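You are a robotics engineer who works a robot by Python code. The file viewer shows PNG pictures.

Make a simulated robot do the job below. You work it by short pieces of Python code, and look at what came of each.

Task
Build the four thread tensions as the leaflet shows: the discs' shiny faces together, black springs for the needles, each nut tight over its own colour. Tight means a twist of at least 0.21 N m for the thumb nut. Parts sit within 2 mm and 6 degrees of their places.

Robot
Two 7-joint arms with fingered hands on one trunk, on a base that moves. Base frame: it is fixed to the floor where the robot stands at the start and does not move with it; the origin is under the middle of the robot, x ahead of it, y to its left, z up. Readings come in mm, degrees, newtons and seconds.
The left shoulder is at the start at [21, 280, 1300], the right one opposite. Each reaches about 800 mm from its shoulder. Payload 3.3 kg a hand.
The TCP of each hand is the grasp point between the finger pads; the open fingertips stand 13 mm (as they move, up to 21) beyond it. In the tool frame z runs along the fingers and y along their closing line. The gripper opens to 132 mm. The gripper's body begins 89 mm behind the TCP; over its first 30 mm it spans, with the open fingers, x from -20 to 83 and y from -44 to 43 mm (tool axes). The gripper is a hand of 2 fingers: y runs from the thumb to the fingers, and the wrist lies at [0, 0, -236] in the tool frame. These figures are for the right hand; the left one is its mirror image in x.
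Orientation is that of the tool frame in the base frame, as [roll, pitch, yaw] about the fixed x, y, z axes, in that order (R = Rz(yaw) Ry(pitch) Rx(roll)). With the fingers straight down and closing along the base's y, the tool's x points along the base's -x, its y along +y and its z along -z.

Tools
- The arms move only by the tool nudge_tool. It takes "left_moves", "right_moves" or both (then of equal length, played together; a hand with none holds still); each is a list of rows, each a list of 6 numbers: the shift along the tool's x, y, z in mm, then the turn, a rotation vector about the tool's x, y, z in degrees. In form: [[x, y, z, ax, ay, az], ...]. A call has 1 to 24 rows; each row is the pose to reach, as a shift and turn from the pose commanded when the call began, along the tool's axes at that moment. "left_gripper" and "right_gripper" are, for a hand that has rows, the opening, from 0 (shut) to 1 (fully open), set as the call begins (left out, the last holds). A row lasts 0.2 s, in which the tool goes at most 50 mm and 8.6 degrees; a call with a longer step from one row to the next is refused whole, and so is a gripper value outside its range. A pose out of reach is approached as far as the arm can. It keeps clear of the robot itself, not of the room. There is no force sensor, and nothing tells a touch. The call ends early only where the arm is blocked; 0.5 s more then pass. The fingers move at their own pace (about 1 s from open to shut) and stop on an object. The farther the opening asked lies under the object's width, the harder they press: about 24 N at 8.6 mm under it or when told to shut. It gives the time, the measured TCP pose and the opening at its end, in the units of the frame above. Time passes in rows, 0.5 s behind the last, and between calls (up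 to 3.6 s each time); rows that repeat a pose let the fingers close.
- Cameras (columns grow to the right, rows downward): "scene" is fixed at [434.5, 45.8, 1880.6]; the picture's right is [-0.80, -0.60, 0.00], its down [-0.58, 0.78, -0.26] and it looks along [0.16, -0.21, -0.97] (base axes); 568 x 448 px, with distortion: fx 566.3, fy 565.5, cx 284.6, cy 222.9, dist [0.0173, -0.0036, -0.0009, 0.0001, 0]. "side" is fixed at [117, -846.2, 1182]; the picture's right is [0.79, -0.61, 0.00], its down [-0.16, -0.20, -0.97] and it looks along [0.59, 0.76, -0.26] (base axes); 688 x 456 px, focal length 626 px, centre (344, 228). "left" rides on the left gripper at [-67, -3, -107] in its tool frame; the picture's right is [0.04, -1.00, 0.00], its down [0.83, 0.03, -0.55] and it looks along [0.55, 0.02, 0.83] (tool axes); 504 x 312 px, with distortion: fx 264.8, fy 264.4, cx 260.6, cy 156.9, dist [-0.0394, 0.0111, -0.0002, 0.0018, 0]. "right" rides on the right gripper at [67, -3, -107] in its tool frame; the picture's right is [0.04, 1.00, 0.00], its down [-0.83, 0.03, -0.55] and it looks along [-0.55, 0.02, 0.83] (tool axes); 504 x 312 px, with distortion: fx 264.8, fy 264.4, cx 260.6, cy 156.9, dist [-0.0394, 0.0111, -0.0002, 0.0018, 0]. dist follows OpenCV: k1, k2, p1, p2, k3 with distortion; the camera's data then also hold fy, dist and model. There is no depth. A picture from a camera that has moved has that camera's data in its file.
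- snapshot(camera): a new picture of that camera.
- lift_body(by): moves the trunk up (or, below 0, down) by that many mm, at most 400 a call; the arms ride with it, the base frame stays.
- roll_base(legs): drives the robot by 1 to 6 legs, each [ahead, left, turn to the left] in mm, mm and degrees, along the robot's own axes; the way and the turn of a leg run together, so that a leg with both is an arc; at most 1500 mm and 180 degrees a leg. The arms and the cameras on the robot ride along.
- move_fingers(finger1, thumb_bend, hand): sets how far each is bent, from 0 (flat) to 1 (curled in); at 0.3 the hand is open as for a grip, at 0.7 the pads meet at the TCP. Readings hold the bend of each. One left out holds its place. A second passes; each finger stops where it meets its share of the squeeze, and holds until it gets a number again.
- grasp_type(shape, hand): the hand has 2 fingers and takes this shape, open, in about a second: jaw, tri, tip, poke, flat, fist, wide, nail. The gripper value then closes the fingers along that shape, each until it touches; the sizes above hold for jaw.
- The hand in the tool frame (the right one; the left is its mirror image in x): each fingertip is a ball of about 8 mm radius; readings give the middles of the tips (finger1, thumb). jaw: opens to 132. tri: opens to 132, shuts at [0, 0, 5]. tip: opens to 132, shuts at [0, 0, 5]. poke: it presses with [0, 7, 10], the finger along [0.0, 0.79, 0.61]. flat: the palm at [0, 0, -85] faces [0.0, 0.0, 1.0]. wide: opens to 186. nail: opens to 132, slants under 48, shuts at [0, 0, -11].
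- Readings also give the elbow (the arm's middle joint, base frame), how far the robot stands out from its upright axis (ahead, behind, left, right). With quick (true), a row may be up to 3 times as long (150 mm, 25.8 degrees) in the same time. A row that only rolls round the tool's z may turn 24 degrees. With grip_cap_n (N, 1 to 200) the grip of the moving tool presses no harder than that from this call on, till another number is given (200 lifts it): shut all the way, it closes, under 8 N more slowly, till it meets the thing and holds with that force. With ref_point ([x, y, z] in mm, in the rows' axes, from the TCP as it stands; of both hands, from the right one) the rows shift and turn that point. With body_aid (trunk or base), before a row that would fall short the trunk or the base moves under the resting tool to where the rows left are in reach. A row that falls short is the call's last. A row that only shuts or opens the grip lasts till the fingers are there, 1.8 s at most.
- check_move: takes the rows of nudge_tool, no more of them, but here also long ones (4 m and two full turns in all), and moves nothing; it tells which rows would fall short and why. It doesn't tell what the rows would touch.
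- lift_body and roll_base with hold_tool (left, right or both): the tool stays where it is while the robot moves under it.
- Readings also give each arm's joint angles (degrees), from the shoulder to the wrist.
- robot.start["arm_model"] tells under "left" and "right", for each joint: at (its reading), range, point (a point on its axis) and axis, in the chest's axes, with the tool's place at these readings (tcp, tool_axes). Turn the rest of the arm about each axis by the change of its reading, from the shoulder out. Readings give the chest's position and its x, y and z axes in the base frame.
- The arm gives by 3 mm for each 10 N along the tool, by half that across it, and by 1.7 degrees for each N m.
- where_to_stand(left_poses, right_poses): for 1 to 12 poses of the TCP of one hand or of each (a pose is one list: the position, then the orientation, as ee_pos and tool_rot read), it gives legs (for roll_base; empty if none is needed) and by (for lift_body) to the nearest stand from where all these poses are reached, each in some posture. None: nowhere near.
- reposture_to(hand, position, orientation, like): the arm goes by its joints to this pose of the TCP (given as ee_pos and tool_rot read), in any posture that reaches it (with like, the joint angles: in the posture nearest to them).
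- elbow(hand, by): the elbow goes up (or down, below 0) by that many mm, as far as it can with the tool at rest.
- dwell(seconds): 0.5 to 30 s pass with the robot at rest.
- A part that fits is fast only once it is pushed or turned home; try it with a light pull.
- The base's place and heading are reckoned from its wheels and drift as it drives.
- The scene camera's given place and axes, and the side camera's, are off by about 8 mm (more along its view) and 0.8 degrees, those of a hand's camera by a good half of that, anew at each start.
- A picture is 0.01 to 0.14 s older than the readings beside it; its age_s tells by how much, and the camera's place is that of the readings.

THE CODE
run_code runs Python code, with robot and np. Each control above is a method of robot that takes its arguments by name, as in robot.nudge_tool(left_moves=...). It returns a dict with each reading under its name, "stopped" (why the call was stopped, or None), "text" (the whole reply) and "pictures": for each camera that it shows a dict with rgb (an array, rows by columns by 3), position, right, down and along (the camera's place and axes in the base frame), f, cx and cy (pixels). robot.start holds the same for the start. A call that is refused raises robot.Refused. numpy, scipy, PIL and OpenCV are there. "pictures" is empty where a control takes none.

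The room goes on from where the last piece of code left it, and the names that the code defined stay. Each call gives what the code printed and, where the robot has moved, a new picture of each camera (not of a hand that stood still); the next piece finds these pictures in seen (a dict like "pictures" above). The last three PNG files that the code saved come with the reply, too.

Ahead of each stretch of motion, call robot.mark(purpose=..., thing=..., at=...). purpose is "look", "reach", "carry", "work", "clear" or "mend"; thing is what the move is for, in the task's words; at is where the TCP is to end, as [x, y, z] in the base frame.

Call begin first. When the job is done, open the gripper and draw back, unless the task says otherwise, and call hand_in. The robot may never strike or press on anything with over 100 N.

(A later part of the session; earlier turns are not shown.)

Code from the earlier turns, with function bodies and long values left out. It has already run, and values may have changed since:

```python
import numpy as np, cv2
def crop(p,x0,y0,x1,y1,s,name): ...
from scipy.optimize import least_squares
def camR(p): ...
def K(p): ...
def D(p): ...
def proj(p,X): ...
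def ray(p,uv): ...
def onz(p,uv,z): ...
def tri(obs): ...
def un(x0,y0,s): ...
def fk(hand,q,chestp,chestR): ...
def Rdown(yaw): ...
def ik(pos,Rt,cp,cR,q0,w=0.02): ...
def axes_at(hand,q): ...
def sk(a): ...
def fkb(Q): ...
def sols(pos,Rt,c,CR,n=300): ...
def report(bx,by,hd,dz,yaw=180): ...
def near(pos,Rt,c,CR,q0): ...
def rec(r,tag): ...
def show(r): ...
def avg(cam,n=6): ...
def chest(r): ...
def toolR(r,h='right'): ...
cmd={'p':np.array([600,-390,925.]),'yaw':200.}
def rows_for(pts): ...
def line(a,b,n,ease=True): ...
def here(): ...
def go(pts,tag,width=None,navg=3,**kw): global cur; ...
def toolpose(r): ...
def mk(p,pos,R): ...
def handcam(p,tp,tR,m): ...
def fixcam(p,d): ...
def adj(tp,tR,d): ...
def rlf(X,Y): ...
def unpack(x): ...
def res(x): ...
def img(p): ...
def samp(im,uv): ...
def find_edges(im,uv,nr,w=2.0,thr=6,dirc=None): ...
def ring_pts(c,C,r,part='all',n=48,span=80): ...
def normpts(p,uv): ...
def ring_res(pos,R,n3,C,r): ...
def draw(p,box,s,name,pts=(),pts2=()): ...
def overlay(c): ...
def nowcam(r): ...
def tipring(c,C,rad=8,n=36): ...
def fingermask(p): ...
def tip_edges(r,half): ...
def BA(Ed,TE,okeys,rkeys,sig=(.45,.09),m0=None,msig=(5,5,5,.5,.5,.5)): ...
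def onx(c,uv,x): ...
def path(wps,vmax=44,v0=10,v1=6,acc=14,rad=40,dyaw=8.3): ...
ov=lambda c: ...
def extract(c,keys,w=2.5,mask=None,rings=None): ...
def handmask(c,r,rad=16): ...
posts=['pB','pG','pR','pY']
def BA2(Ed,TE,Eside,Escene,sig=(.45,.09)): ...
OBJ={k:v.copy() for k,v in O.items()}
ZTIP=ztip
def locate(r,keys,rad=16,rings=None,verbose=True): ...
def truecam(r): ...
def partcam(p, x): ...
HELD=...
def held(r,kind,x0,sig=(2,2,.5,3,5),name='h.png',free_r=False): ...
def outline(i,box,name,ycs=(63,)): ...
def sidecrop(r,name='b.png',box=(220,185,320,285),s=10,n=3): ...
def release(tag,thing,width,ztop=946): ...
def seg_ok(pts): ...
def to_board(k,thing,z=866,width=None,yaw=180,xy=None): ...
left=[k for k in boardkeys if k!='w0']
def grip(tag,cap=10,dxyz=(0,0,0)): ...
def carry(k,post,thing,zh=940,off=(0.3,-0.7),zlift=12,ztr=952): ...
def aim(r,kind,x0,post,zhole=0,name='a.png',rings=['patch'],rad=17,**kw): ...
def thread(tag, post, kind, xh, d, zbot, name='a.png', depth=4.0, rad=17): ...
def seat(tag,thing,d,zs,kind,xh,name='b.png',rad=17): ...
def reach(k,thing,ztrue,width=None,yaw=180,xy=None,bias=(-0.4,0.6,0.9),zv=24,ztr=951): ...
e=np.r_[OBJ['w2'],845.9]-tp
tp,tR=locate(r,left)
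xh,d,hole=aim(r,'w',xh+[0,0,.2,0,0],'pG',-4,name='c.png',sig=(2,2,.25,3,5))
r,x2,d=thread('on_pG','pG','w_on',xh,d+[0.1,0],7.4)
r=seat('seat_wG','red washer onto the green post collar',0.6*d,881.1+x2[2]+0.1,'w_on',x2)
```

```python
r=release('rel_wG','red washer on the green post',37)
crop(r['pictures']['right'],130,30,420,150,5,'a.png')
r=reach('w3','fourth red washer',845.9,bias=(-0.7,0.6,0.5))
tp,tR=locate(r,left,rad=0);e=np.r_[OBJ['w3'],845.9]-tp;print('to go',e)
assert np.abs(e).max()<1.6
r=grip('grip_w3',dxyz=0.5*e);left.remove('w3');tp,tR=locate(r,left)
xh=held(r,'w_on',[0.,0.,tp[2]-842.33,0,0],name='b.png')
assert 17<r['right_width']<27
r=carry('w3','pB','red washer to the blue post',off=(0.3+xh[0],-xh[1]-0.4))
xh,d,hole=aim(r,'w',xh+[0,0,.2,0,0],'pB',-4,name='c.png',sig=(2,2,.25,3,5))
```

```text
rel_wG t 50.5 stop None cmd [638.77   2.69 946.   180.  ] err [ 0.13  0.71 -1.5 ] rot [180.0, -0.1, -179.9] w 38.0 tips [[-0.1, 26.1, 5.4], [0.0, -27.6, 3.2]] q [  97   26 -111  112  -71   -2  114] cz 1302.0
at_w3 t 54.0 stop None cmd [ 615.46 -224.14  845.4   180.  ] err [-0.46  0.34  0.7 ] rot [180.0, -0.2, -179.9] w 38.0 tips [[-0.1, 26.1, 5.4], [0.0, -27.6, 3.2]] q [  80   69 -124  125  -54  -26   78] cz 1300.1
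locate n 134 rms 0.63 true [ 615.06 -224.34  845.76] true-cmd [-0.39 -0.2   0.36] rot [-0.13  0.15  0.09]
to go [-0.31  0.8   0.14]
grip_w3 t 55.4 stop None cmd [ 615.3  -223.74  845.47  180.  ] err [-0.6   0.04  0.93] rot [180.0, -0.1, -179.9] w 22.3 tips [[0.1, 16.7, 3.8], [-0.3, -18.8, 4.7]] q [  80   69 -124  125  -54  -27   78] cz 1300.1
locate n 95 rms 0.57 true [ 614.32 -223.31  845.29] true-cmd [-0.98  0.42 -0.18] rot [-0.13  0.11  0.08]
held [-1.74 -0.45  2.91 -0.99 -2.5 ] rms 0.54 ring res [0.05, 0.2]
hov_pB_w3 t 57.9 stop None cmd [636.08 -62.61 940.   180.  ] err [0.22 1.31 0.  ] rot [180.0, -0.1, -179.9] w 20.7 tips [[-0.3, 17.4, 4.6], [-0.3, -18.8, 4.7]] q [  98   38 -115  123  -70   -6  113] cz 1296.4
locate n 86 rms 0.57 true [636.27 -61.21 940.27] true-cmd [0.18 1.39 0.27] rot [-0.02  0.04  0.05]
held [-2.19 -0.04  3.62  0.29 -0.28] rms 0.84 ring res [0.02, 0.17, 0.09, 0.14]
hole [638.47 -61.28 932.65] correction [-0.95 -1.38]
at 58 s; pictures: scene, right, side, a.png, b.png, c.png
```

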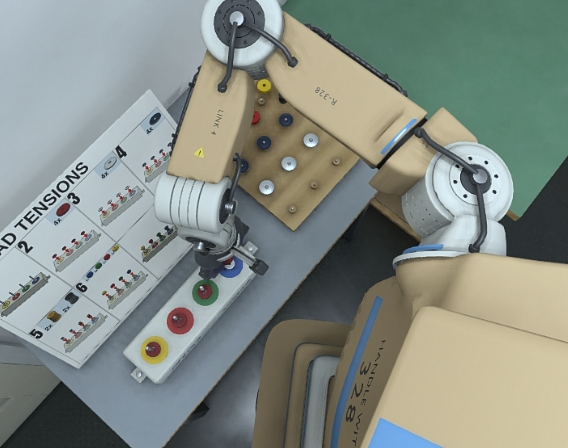

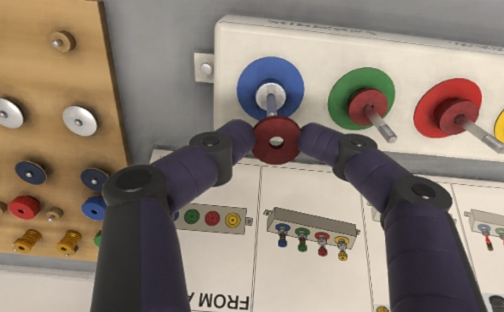

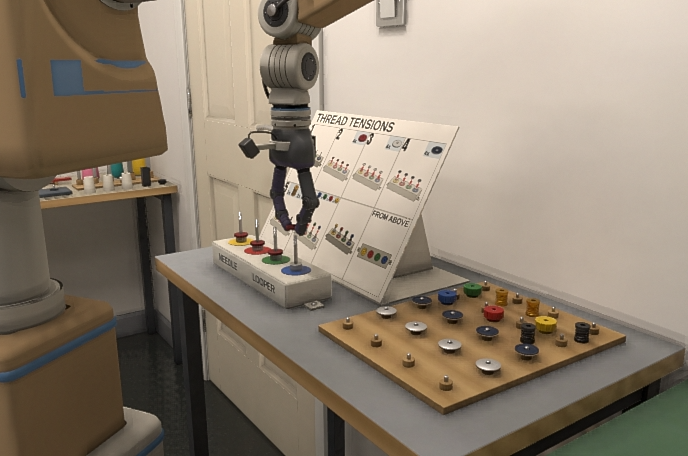

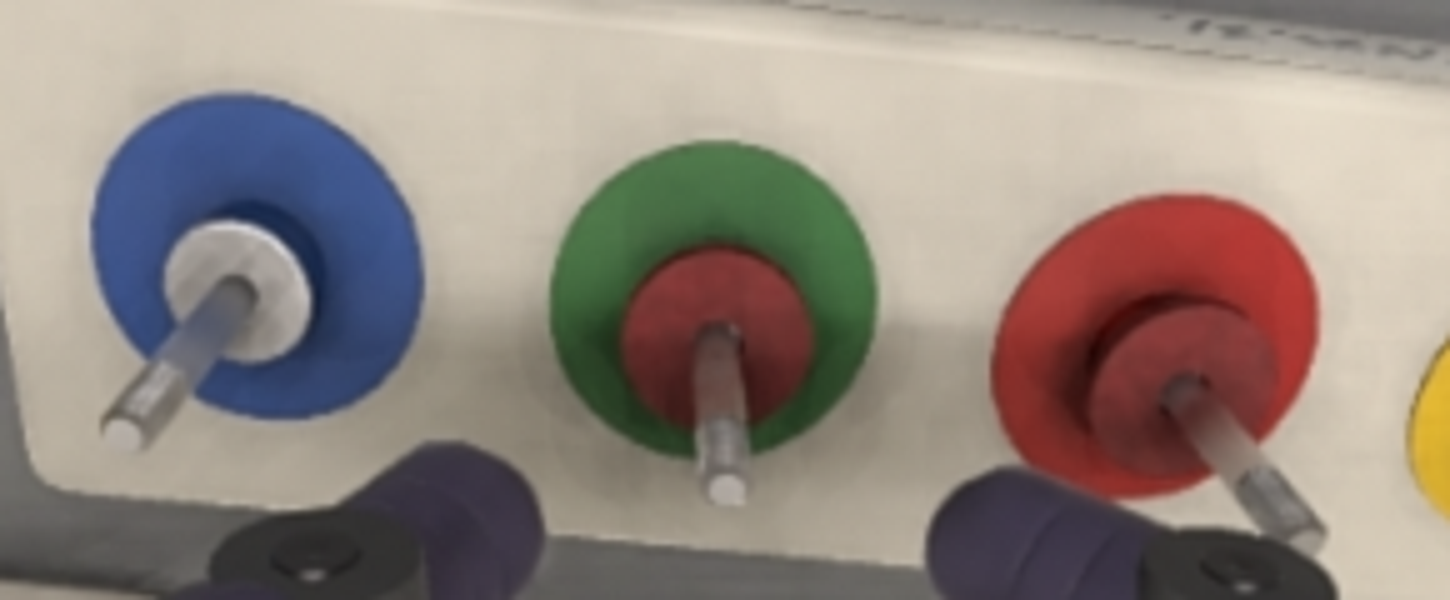

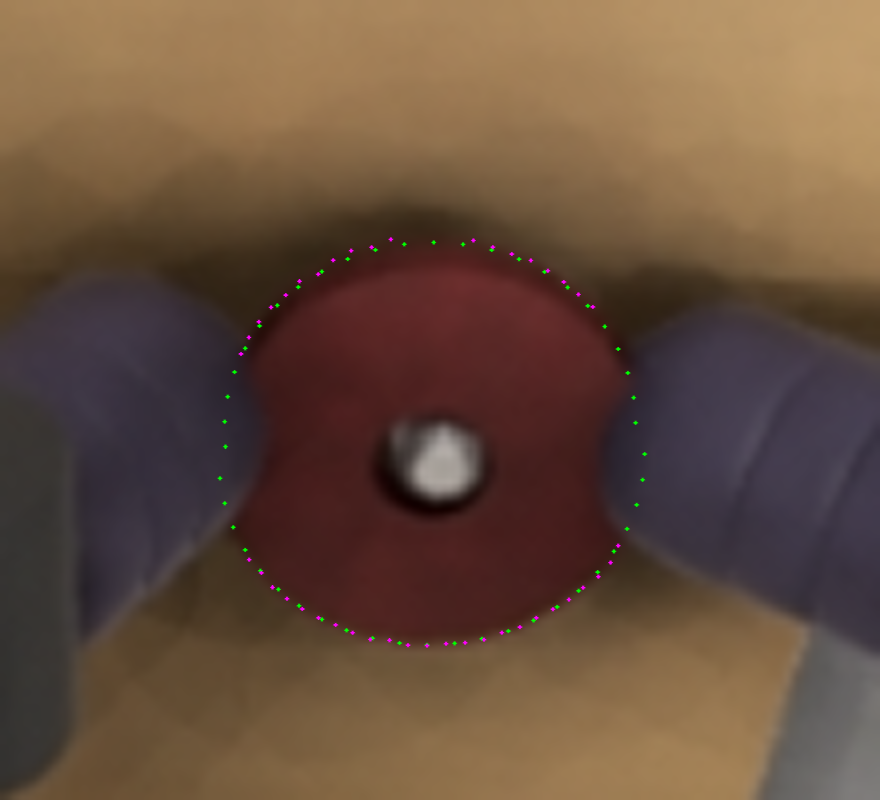

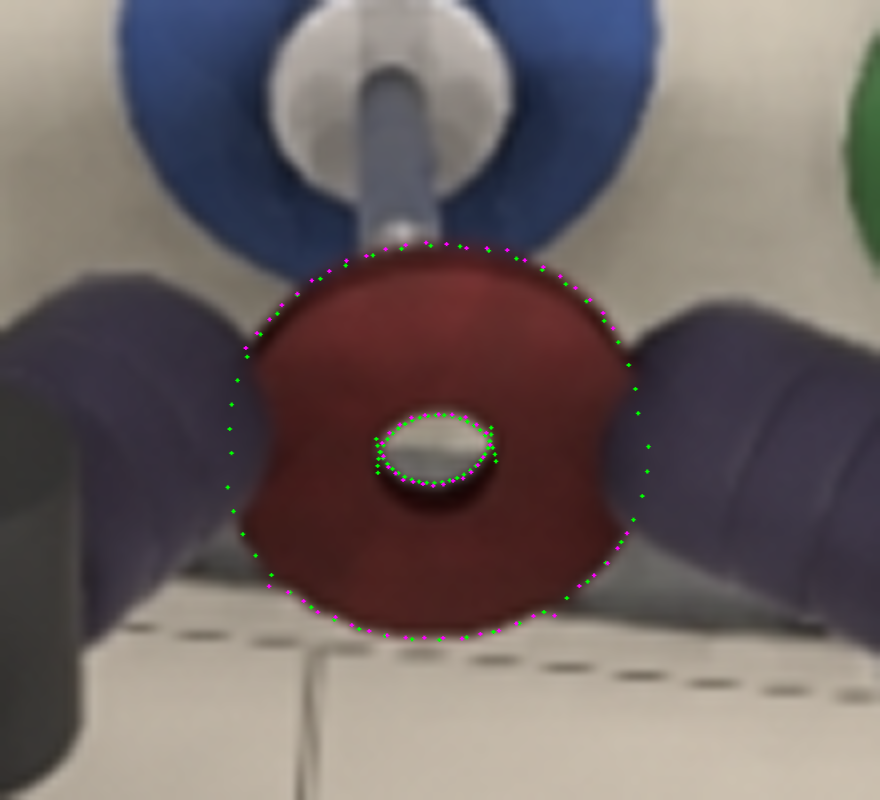

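```python
def corr(r,d):
    b=r['true'][0][:2]-r['cmd'][:2];return d+b-(0.45*b+[0.25,0.15])
print(corr(r,d))
r,x2,d=thread('on_pB','pB','w_on',xh,corr(r,d),7.8)
assert abs(x2[0]-xh[0])<1.2 and abs(x2[4]-xh[4])<5 and r['true'][0][2]-cmd['p'][2]<1.3
r=seat('seat_wB','red washer onto the blue post collar',0.6*d,881.1+x2[2]+0.1,'w_on',x2)
```

```text
[-1.1  -0.76]
on_pB t 59.0 stop None cmd [634.98 -63.37 926.37 180.  ] err [-0.18  1.57  0.23] rot [180.0, -0.1, -179.9] w 20.7 tips [[-0.3, 17.4, 4.6], [0.0, -18.1, 5.3]] q [  96   38 -115  122  -69   -8  112] cz 1296.4
locate n 68 rms 0.52 true [634.58 -62.59 926.71] true-cmd [-0.4   0.78  0.34] rot [-0.17  0.1  -0.04]
held [ -1.15  -0.03   2.03   0.21 -17.91] rms 1.21 ring res [0.07, 0.21]
shift in hand [  1.04   0.02  -1.59  -0.08 -17.63] off post [-1.79  0.03]
Traceback (most recent call last):
  File "code41", line 6, in <module>
    assert abs(x2[0]-xh[0])<1.2 and abs(x2[4]-xh[4])<5 and r['true'][0][2]-cmd['p'][2]<1.3
           ^^^^^^^^^^^^^^^^^^^^^^^^^^^^^^^^^^^^^^^^^^^^^^^^^^^^^^^^^^^^^^^^^^^^^^^^^^^^^^^
AssertionError
at 59 s; pictures: scene, right, side, a.png
```

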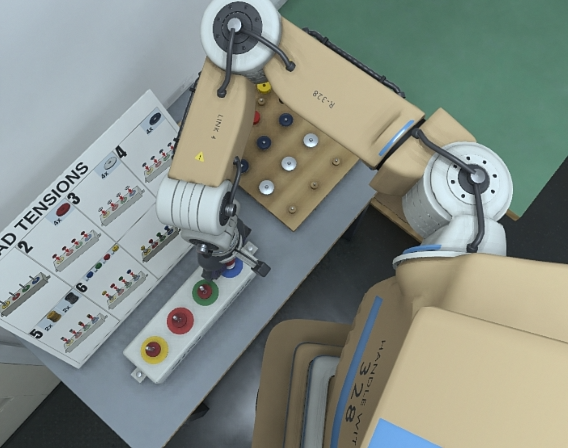

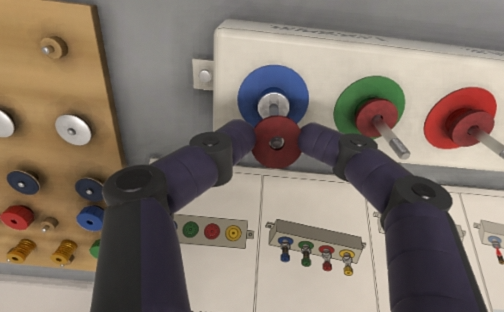

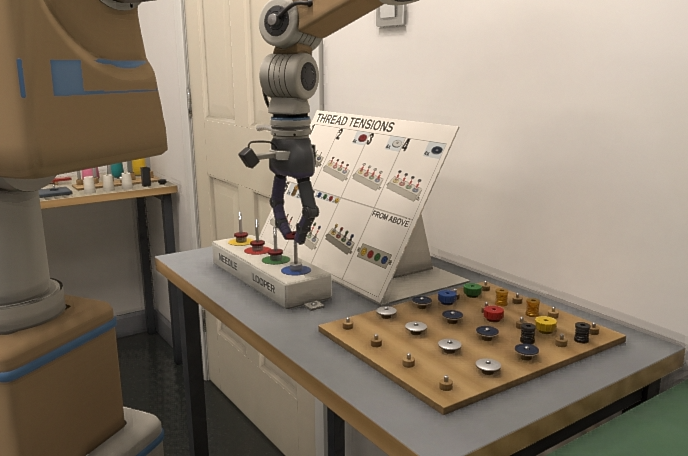

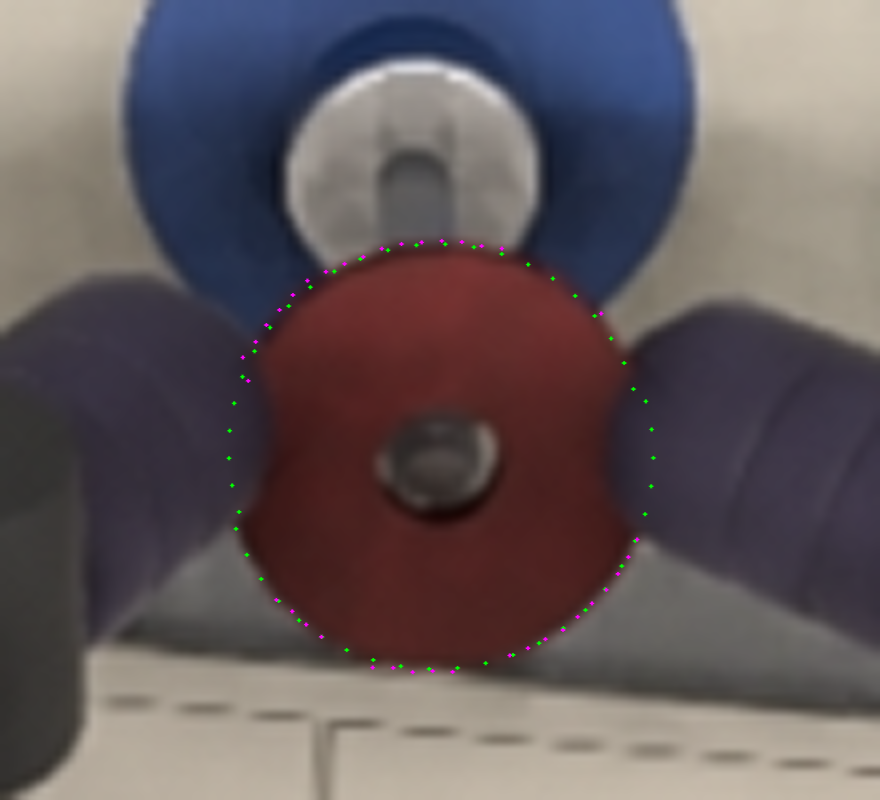

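```python
h=here()
robot.mark(purpose='carry',thing='red washer onto the blue post',at=[h[0]+1.2,h[1],921])
r=go([[h[0]+1.2,h[1],h[2],180],[h[0]+1.3,h[1],h[2]-1.5,180],[h[0]+1.3,h[1],h[2]-3.5,180],[h[0]+1.2,h[1],h[2]-6,180]],'on_pB2')
tp,tR=locate(r,posts,rings=['patch'],rad=17);x3=held(r,'w_on',[-2,0,3.2,0,-8],sig=(2,2,.4,3,10),name='a.png');print(tp+tR@x3[:3]-np.r_[OBJ['pB'],0])
sidecrop(r,box=(265,205,325,280),s=12)
```

```text
on_pB2 t 60.3 stop None cmd [636.18 -63.37 920.37 180.  ] err [ 0.12  0.67 -0.37] rot [-179.9, -0.1, -179.9] w 21.1 tips [[-0.3, 17.4, 4.6], [0.0, -18.1, 5.3]] q [  95   38 -116  121  -68   -9  111] cz 1296.4
locate n 64 rms 0.46 true [635.94 -63.55 920.38] true-cmd [-0.25 -0.18  0.01] rot [-0.16  0.19  0.05]
held [-2.08  0.2   3.22  1.15 -0.9 ] rms 0.41 ring res [0.04, 0.21]
[  0.49  -0.71 917.14]
at 60 s; pictures: scene, right, side, a.png, b.png
```

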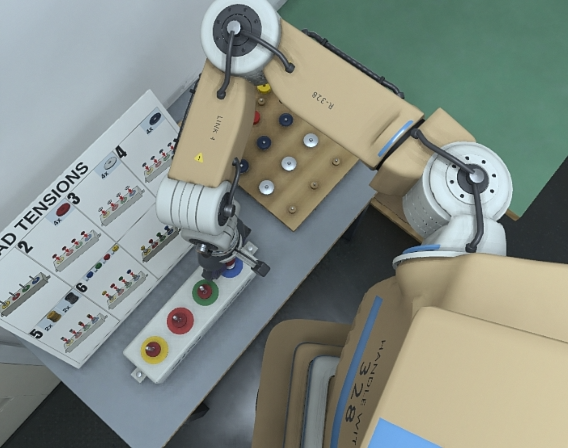

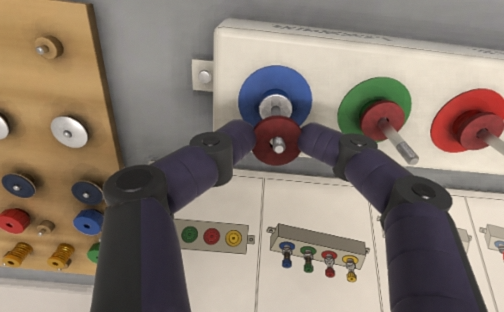

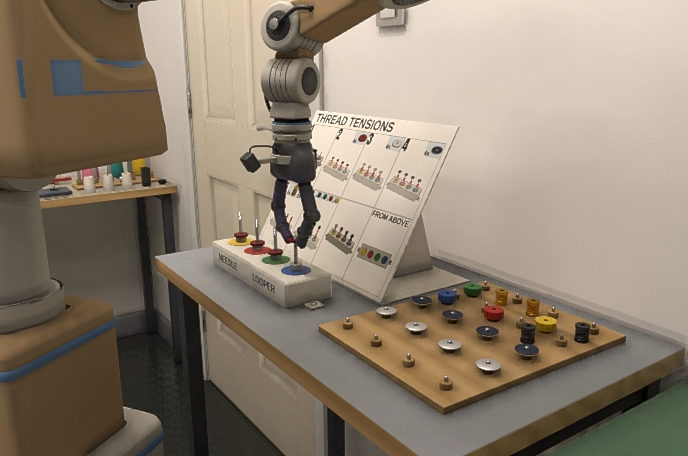

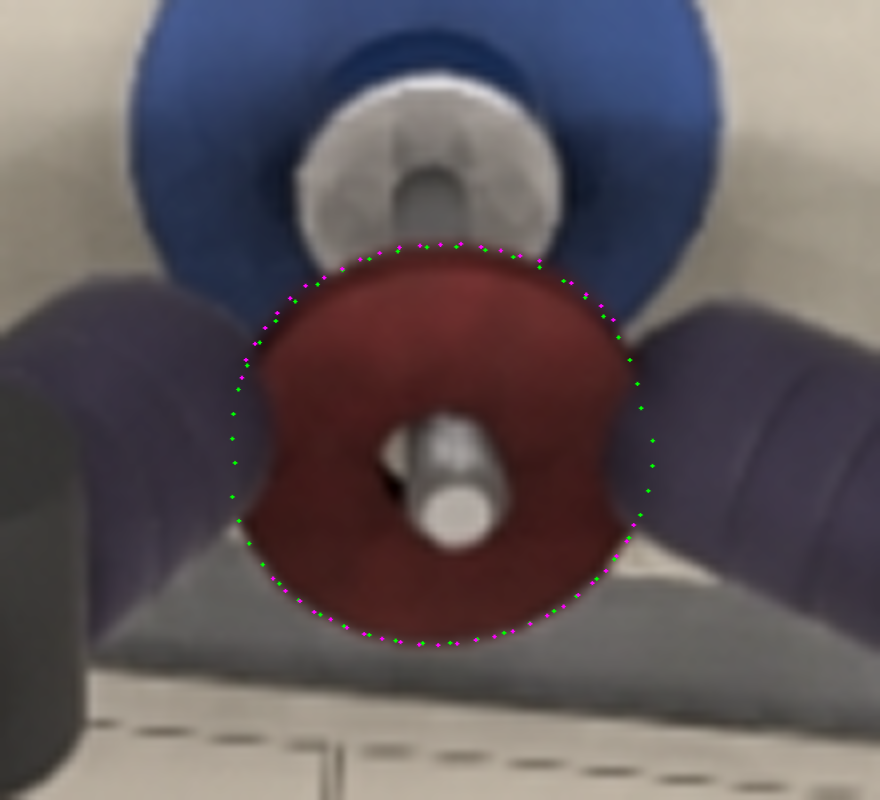

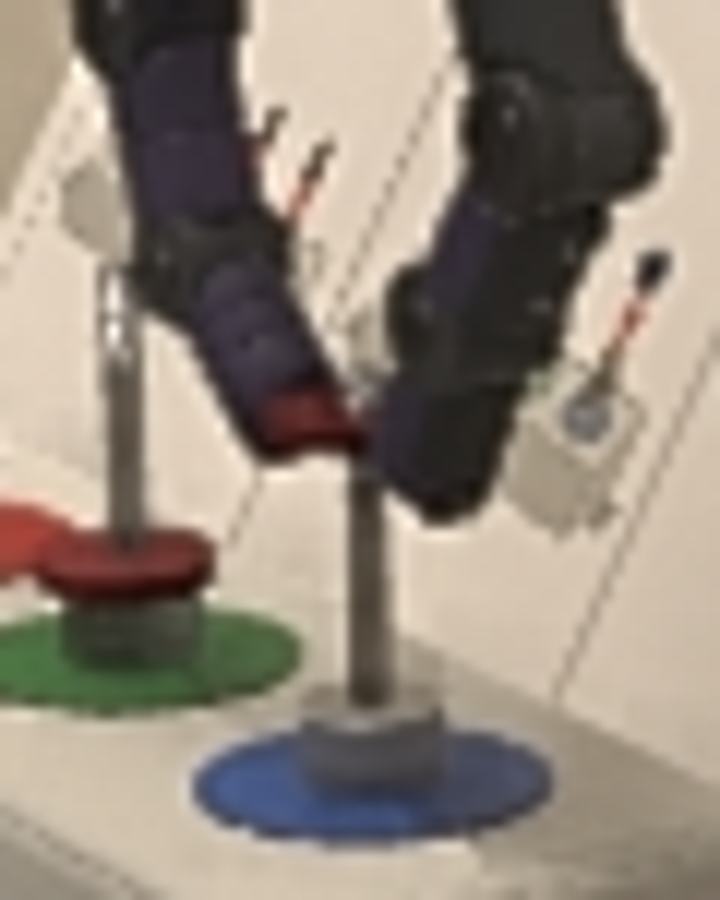

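```python
r=seat('seat_wB','red washer onto the blue post collar',np.array([-0.1,0.5]),884.5,'w_on',x3,name=None)
r=release('rel_wB','red washer on the blue post',39)
crop(r['pictures']['right'],200,30,504,170,5,'a.png')
r=reach('s0','first lower disc, shiny face up',845.2,bias=(-0.7,0.4,0.4))
tp,tR=locate(r,left,rad=0);e=np.r_[OBJ['s0'],845.1]-tp;print('to go',e)
r['pictures']['side']=avg('side',8)
crop(r['pictures']['right'],200,85,360,185,8,'b.png');crop(r['pictures']['side'],450,325,530,390,14,'c.png')
```

```text
seat_wB t 61.7 stop None cmd [636.08 -62.87 884.5  180.  ] err [-1.08 -0.13 -1.  ] rot [180.0, -0.1, -179.9] w 21.1 tips [[-0.3, 17.4, 4.6], [0.0, -18.1, 5.3]] q [  89   36 -118  116  -64  -13  107] cz 1300.8
locate n 44 rms 0.70 true [635.58 -62.92 883.97] true-cmd [-0.5  -0.05 -0.53] rot [-0.03  0.15  0.04]
held [  0.23  -0.25   1.33  -8.81 -15.89] rms 1.70 ring res [0.14, 0.17]
part at [635.35 -63.17 882.64]
rel_wB t 63.8 stop None cmd [636.08 -62.87 946.   180.  ] err [0.02 1.07 0.4 ] rot [180.0, -0.1, -179.9] w 40.0 tips [[0.5, 26.7, 5.0], [0.1, -28.1, 4.0]] q [  98   38 -114  124  -71   -6  113] cz 1300.8
at_s0 t 67.7 stop None cmd [ 665.3  -426.51  844.8   180.  ] err [ 0.6   0.51 -0.  ] rot [180.0, -0.1, -179.9] w 40.0 tips [[0.5, 26.7, 5.0], [0.1, -28.1, 4.0]] q [  91   99 -131   99  -50   -6   28] cz 1299.7
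locate n 121 rms 0.60 true [ 664.67 -426.27  844.37] true-cmd [-0.63  0.24 -0.43] rot [-0.02  0.29  0.08]
to go [-0.07  0.16  0.73]
at 68 s; pictures: scene, right, side, a.png, b.png, c.png
```

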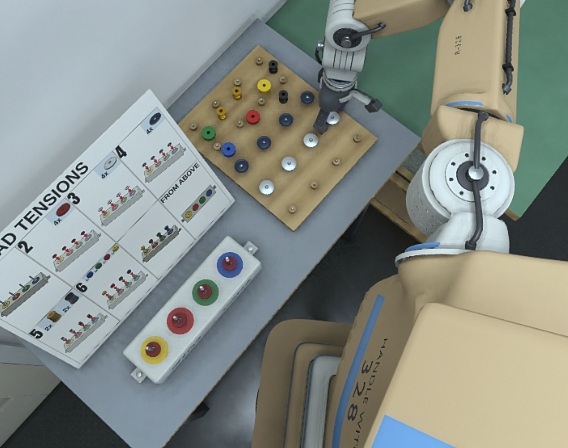

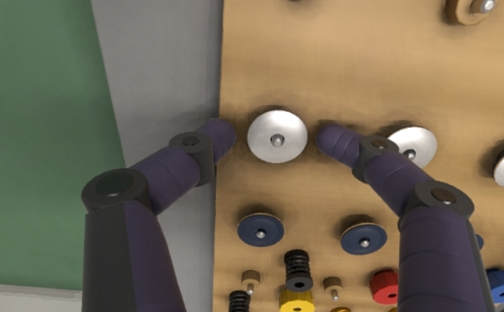

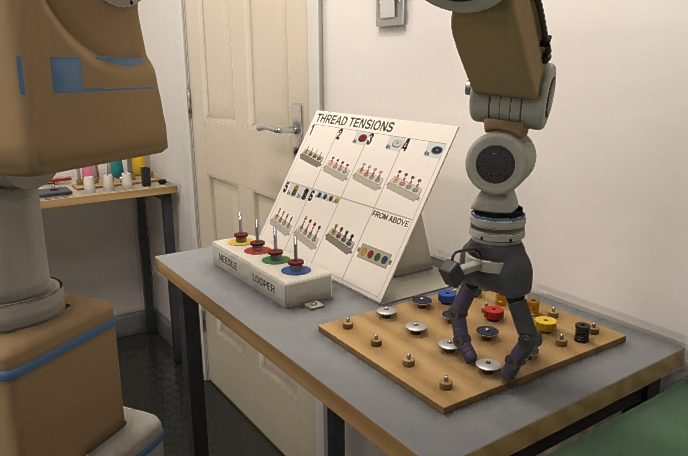

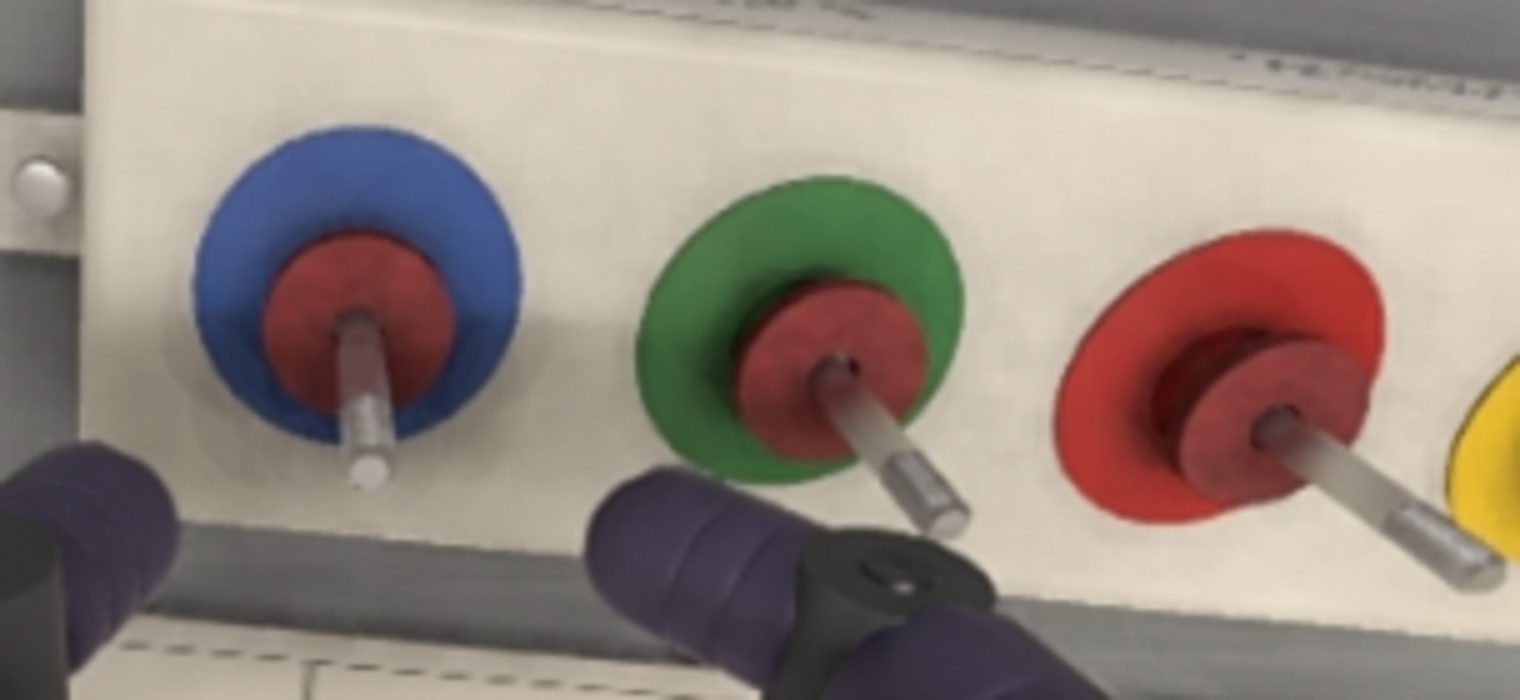

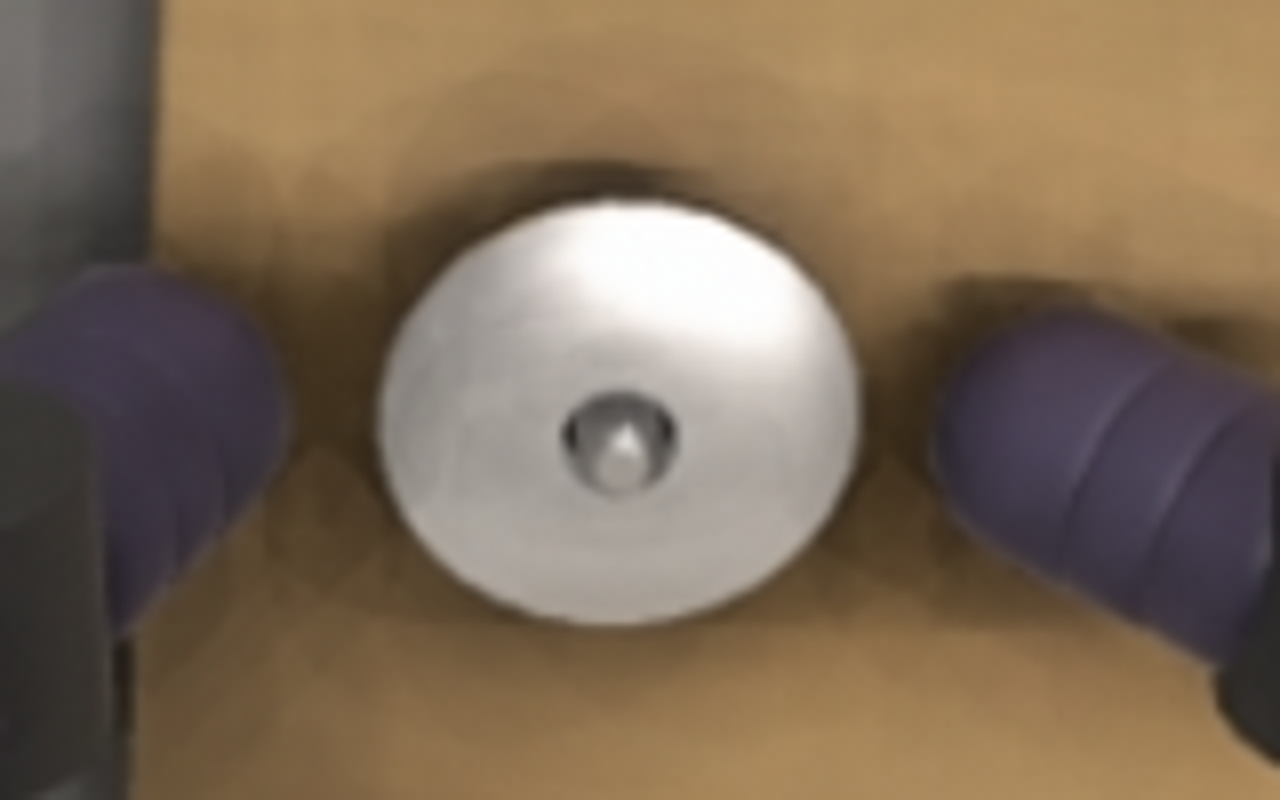

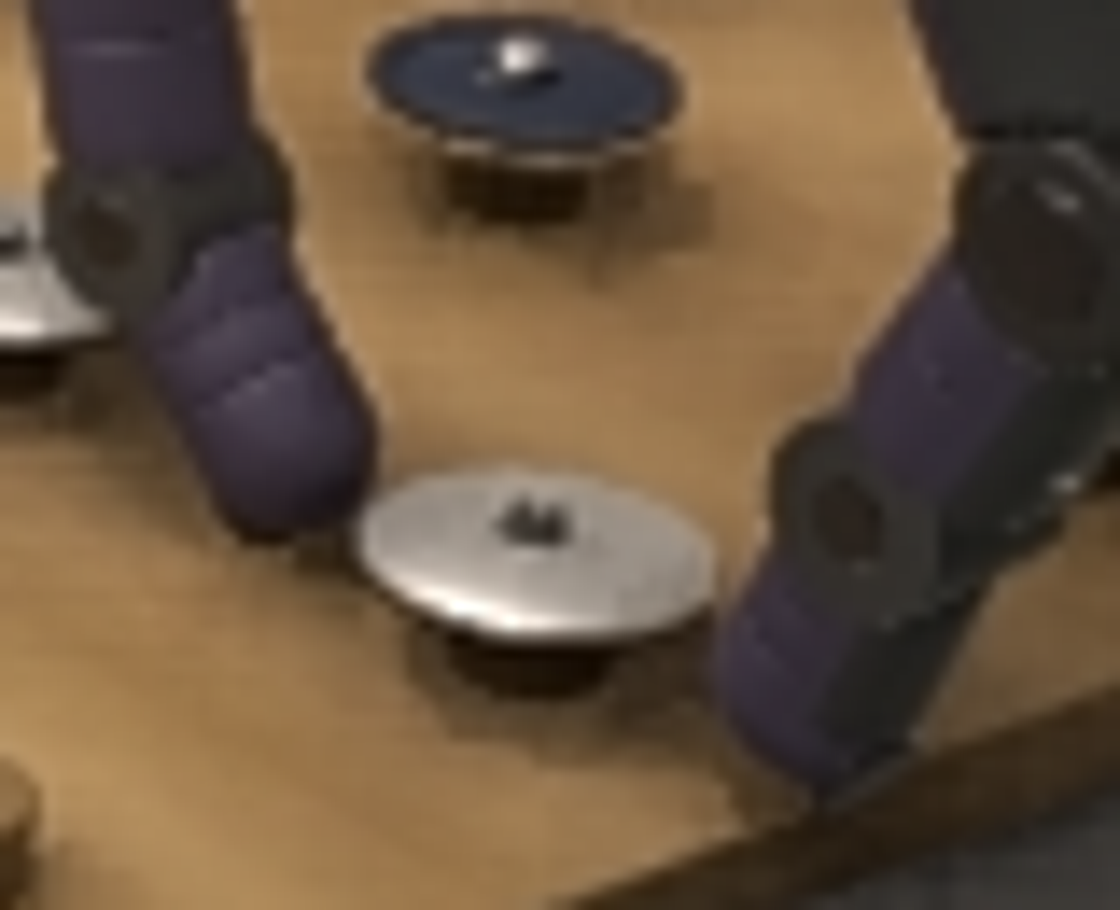

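```python
c=truecam(r);im=img(c)
def fit_ring(c,xy,z0,r0,part,dirc,span=80,w=2.0,freexy=False):
    x=np.array([z0,r0])
    for it in range(3):
        uv,nr,sc=ring_pts(c,np.r_[xy,x[0]],x[1],part,n=40,span=span);e,ok=find_edges(img(c),uv,nr,w,3,dirc);n3=normpts(c,e[ok])
        s=least_squares(lambda x:ring_res(c['position'],camR(c),n3,np.r_[xy,x[0]],x[1])*sc[ok]/.3,x,loss='soft_l1');x=s.x
    return x,np.sqrt(np.mean(s.fun**2))
print('hole',fit_ring(c,OBJ['s0'],842,3.6,'all',(1,1,1)),'rim',fit_ring(c,OBJ['s0'],839.7,14.6,'all',(-1,-1,-1)))
print('dark hole',fit_ring(c,OBJ['d0'],841,3.6,'all',(0,0,1),w=1))
HELD['s_on']=[(0,14.58,'far',62,(-1,-1,-1.5),-.08),(0,14.58,'near',62,(-1,-1,-1.5),-.08)]
r=grip('grip_s0',dxyz=(0.2,0.1,0.2));left.remove('s0');tp,tR=locate(r,left,rad=18)
xh=held(r,'s_on',[0.,0.,tp[2]-839.72,0,0],name='a.png')
assert 20<r['right_width']<31
h=here();robot.mark(purpose='carry',thing='lower disc to the yellow post',at=[649,134.5,940])
r=go([[h[0],h[1],h[2]+4,180],[h[0],h[1],h[2]+11,180],[h[0],h[1]+2,h[2]+22,180]],'lift_s0')
xh=held(r,'s_on',xh,name='b.png');r['pictures']['side']=avg('side',6);crop(r['pictures']['side'],450,315,530,380,14,'c.png')
```

```text
hole (array([841.87,   3.53]), np.float64(0.9958831945437286)) rim (array([839.73,  14.54]), np.float64(0.3737113470285332))
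dark hole (array([841.68,   3.66]), np.float64(1.4590715415748101))
grip_s0 t 69.1 stop None cmd [ 665.5  -426.41  845.    180.  ] err [ 0.4   0.51 -0.2 ] rot [180.0, -0.1, -179.9] w 26.2 tips [[-0.2, 17.8, 5.5], [0.0, -21.1, 4.2]] q [  91   99 -131   99  -50   -6   28] cz 1299.7
locate n 90 rms 0.65 true [ 664.78 -426.19  844.4 ] true-cmd [-0.72  0.21 -0.6 ] rot [0.   0.35 0.14]
held [-0.08 -0.88  4.26 -0.66 -1.37] rms 0.57 ring res [-0.04, -0.04]
lift_s0 t 70.2 stop None cmd [ 665.5  -424.41  867.    180.  ] err [1.3  1.71 0.4 ] rot [180.0, -0.1, -179.9] w 25.9 tips [[-0.5, 18.9, 4.5], [0.0, -21.1, 4.2]] q [  92  102 -124  102  -58   -7   28] cz 1299.7
held [ 0.06 -0.83  4.11 -0.8  -1.16] rms 0.34 ring res [-0.04, -0.04]
at 70 s; pictures: scene, right, side, a.png, b.png, c.png
```

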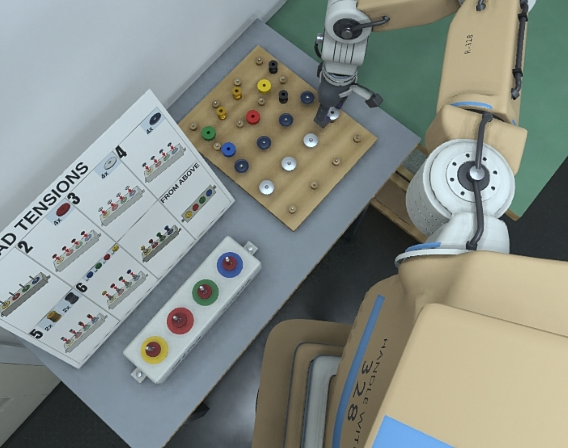

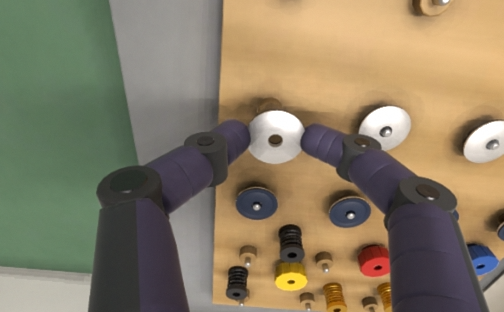

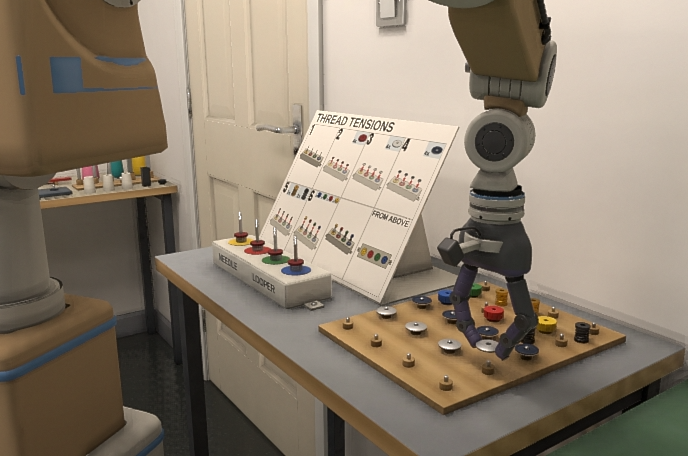

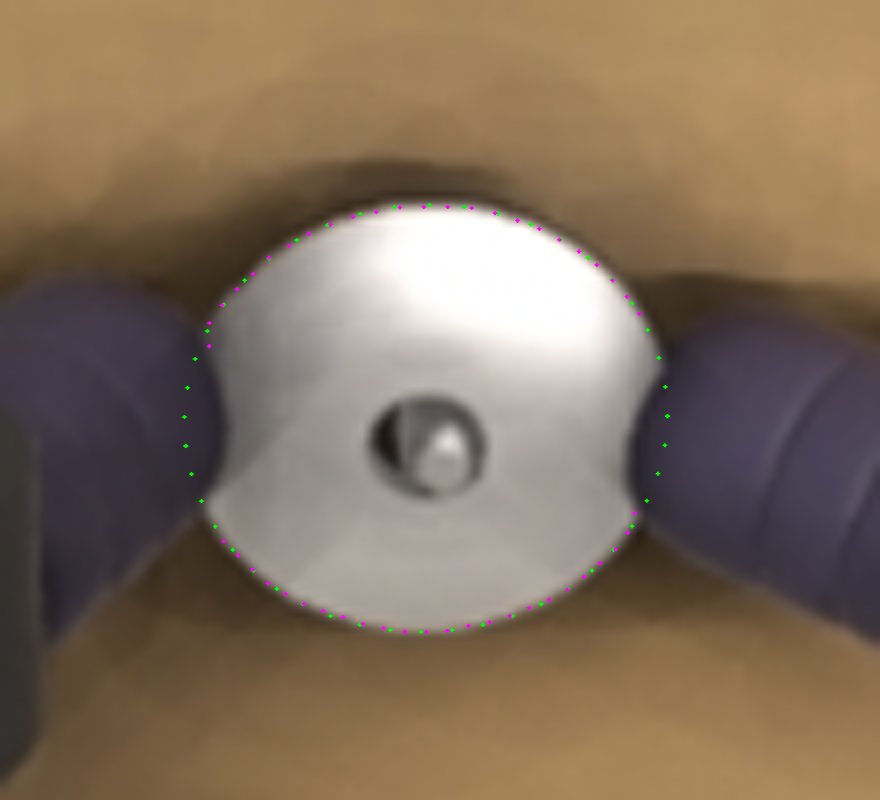

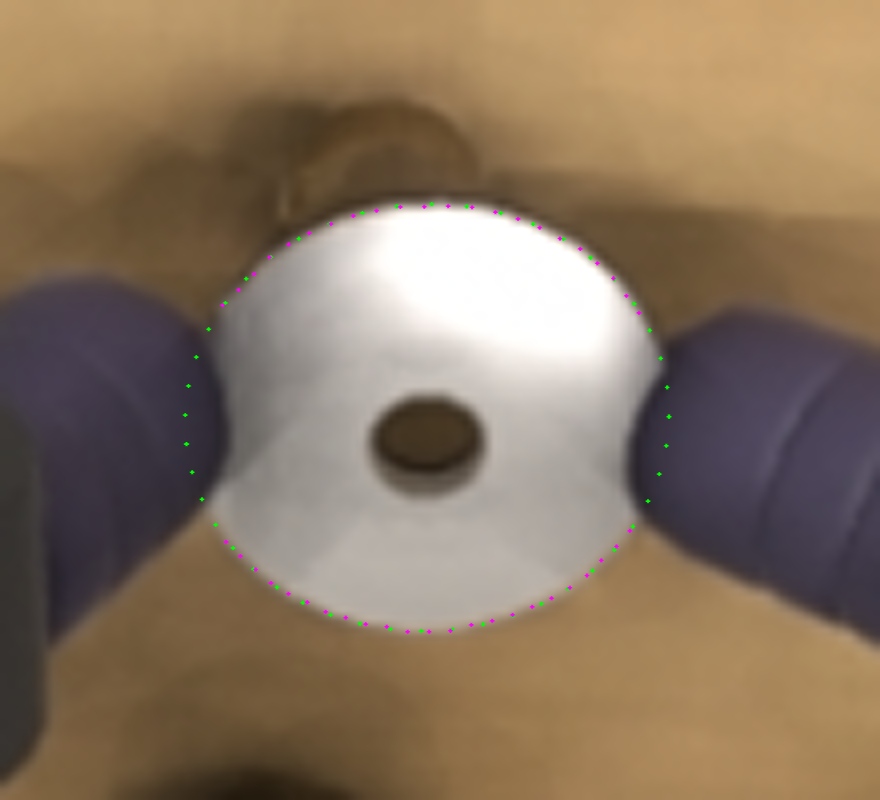

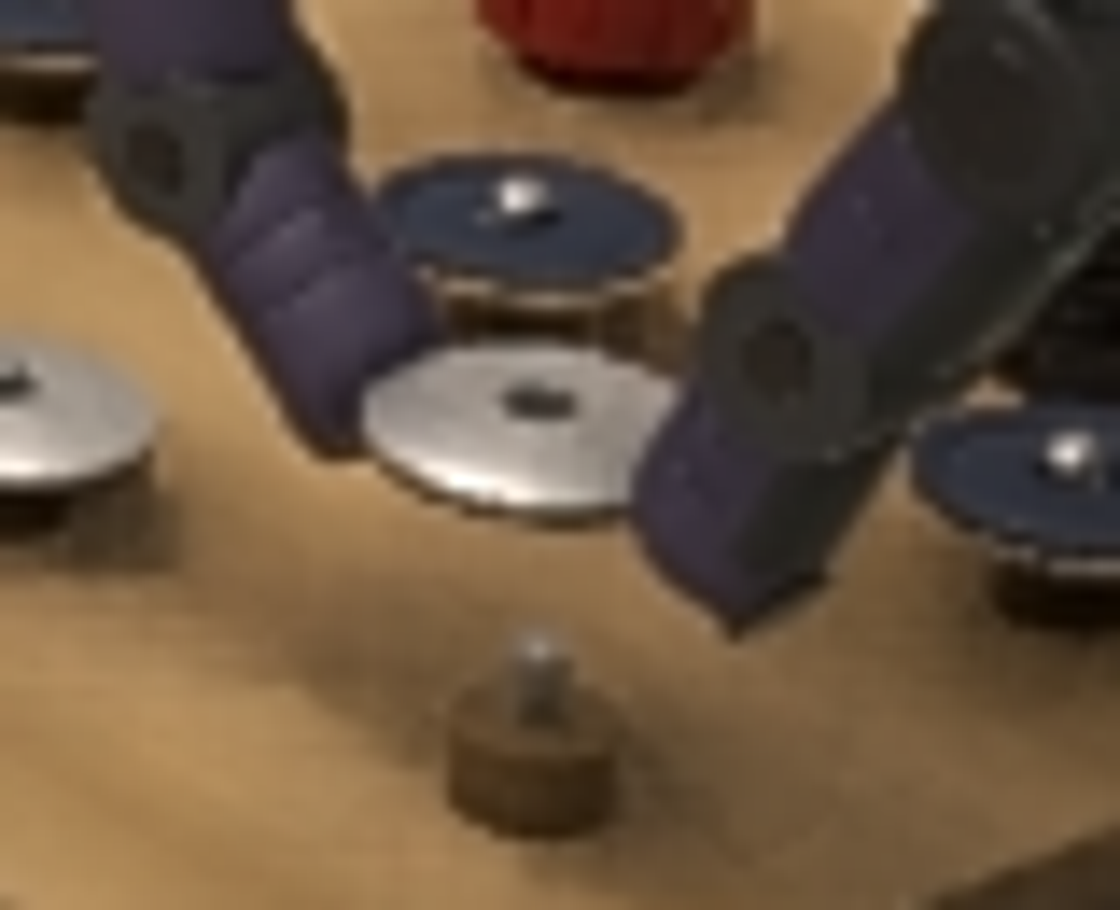

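```python
HELD['s']=[(0,14.58,'far',62,None,-.05),(0,14.58,'near',62,None,-.05),(2.15,3.55,'near',70,None,0)]
print(held(r,'s',xh,name=None))
h=here();x,y=OBJ['pY']+[0.4+xh[0],-xh[1]-0.4]
pts=path([[h[0]-3,h[1]+30,905,180],[642,-120,952,180],[x-1,y-22,954,180],[x,y,938,180]]);seg_ok(pts)
r=go(pts,'hov_pY_s0',navg=4)
xh1,d,hole=aim(r,'s',xh,'pY',-1.6,name='a.png',rad=19,sig=(1,1,.25,2,3));print(corr(r,d))
```

```text
held [ 0.15 -0.83  3.91 -0.7  -0.69] rms 0.34 ring res [-0.03, -0.01, -0.05]
[ 0.15 -0.83  3.91 -0.7  -0.69]
hov_pY_s0 t 74.7 stop None cmd [649.59 135.33 938.   180.  ] err [1.21 0.37 0.4 ] rot [-179.9, -0.1, -179.9] w 25.9 tips [[0.2, 17.9, 4.1], [0.0, -21.1, 4.2]] q [  95    0 -114   75  -68   10  105] cz 1299.4
locate n 94 rms 0.61 true [650.03 134.97 938.76] true-cmd [ 0.43 -0.36  0.76] rot [-0.09  0.07  0.11]
held [-0.4  -0.61  4.28 -0.21 -0.74] rms 0.79 ring res [-0.04, -0.07, 0.05]
hole [650.44 134.36 932.88] correction [-1.31  0.54]
[-1.32  0.2 ]
at 75 s; pictures: scene, right, side, a.png
```

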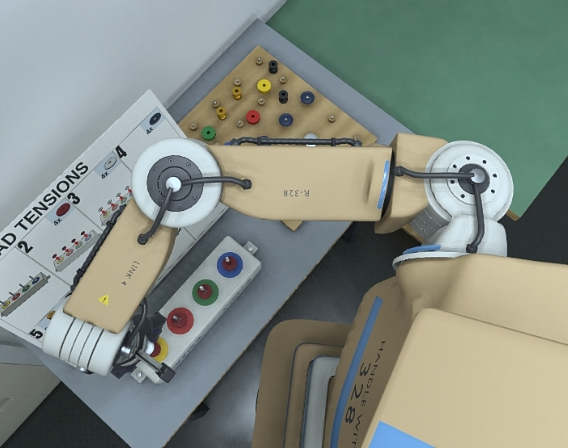

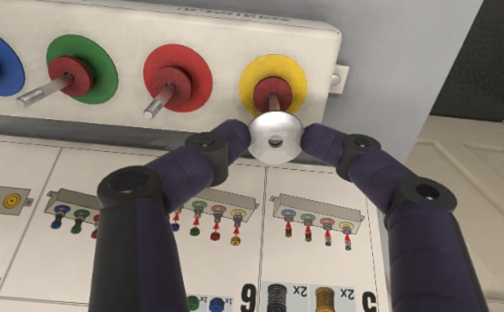

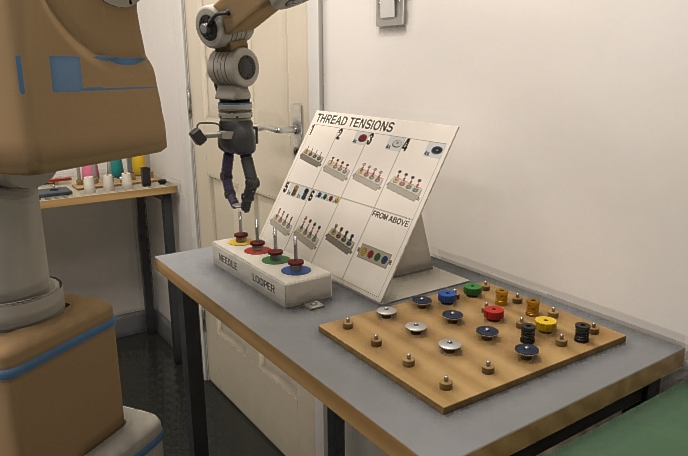

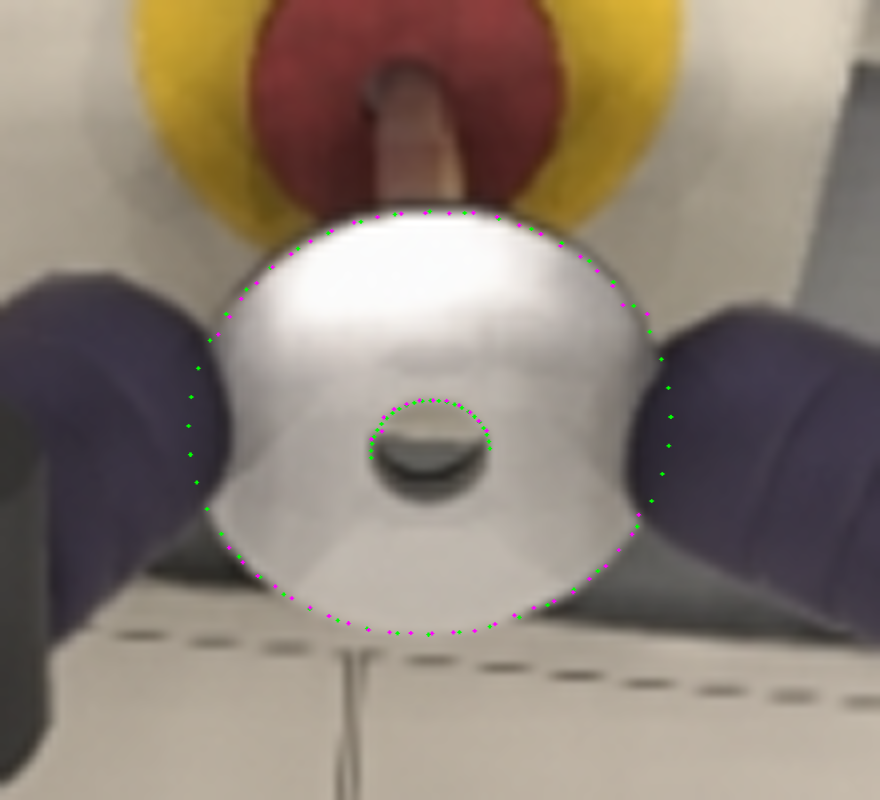

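```python
HELD['s_t']=HELD['s'][:2]
def corr(r,d):
    b=r['true'][0][:2]-r['cmd'][:2];return d+b-(0.55*b+[0.05,0.1])+[0.25,0]
def okfit(r,x2,xh): return abs(x2[0]-xh[0])<1.2 and abs(x2[4]-xh[4])<6 and abs(x2[3]-xh[3])<6 and r['true'][0][2]-cmd['p'][2]<1.5
xh=xh1
r,x2,d=thread('on_pY_s','pY','s_t',xh,corr(r,d),5.9,rad=19)
assert okfit(r,x2,xh)
r=seat('seat_sY','lower disc onto the washer, yellow post',0.6*(d+[0.25,0]),881.1+1.6+x2[2]+0.2,'s_t',x2,rad=19)
sidecrop(r,'c.png')
```

```text
on_pY_s t 76.0 stop None cmd [648.68 135.61 924.47 180.  ] err [-0.28  0.19 -0.67] rot [-179.9, -0.1, -179.9] w 22.8 tips [[0.2, 18.9, 4.8], [0.1, -20.3, 4.3]] q [  93    0 -114   73  -67    9  104] cz 1299.4
locate n 83 rms 0.57 true [648.61 135.67 924.35] true-cmd [-0.07  0.05 -0.12] rot [-0.12  0.09  0.03]
held [-0.57 -0.04  4.88  0.86 -0.4 ] rms 0.67 ring res [-0.04, -0.07]
shift in hand [-0.17  0.58  0.6   1.06  0.34] off post [0.04 0.72]
seat_sY t 77.1 stop None cmd [648.81 135.18 887.78 180.  ] err [-0.51 -0.58 -0.58] rot [-179.9, 0.0, -179.9] w 22.4 tips [[0.2, 18.9, 4.8], [0.1, -20.3, 4.3]] q [  88   -2 -116   69  -64    7  102] cz 1299.4
locate n 60 rms 0.79 true [647.99 134.9  888.67] true-cmd [-0.82 -0.28  0.89] rot [-0.11  0.09 -0.  ]
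held [-0.77  0.14  4.84  1.26 -1.02] rms 0.44 ring res [-0.02, -0.02]
part at [648.75 135.03 883.83]
at 77 s; pictures: scene, right, side, a.png, b.png, c.png
```

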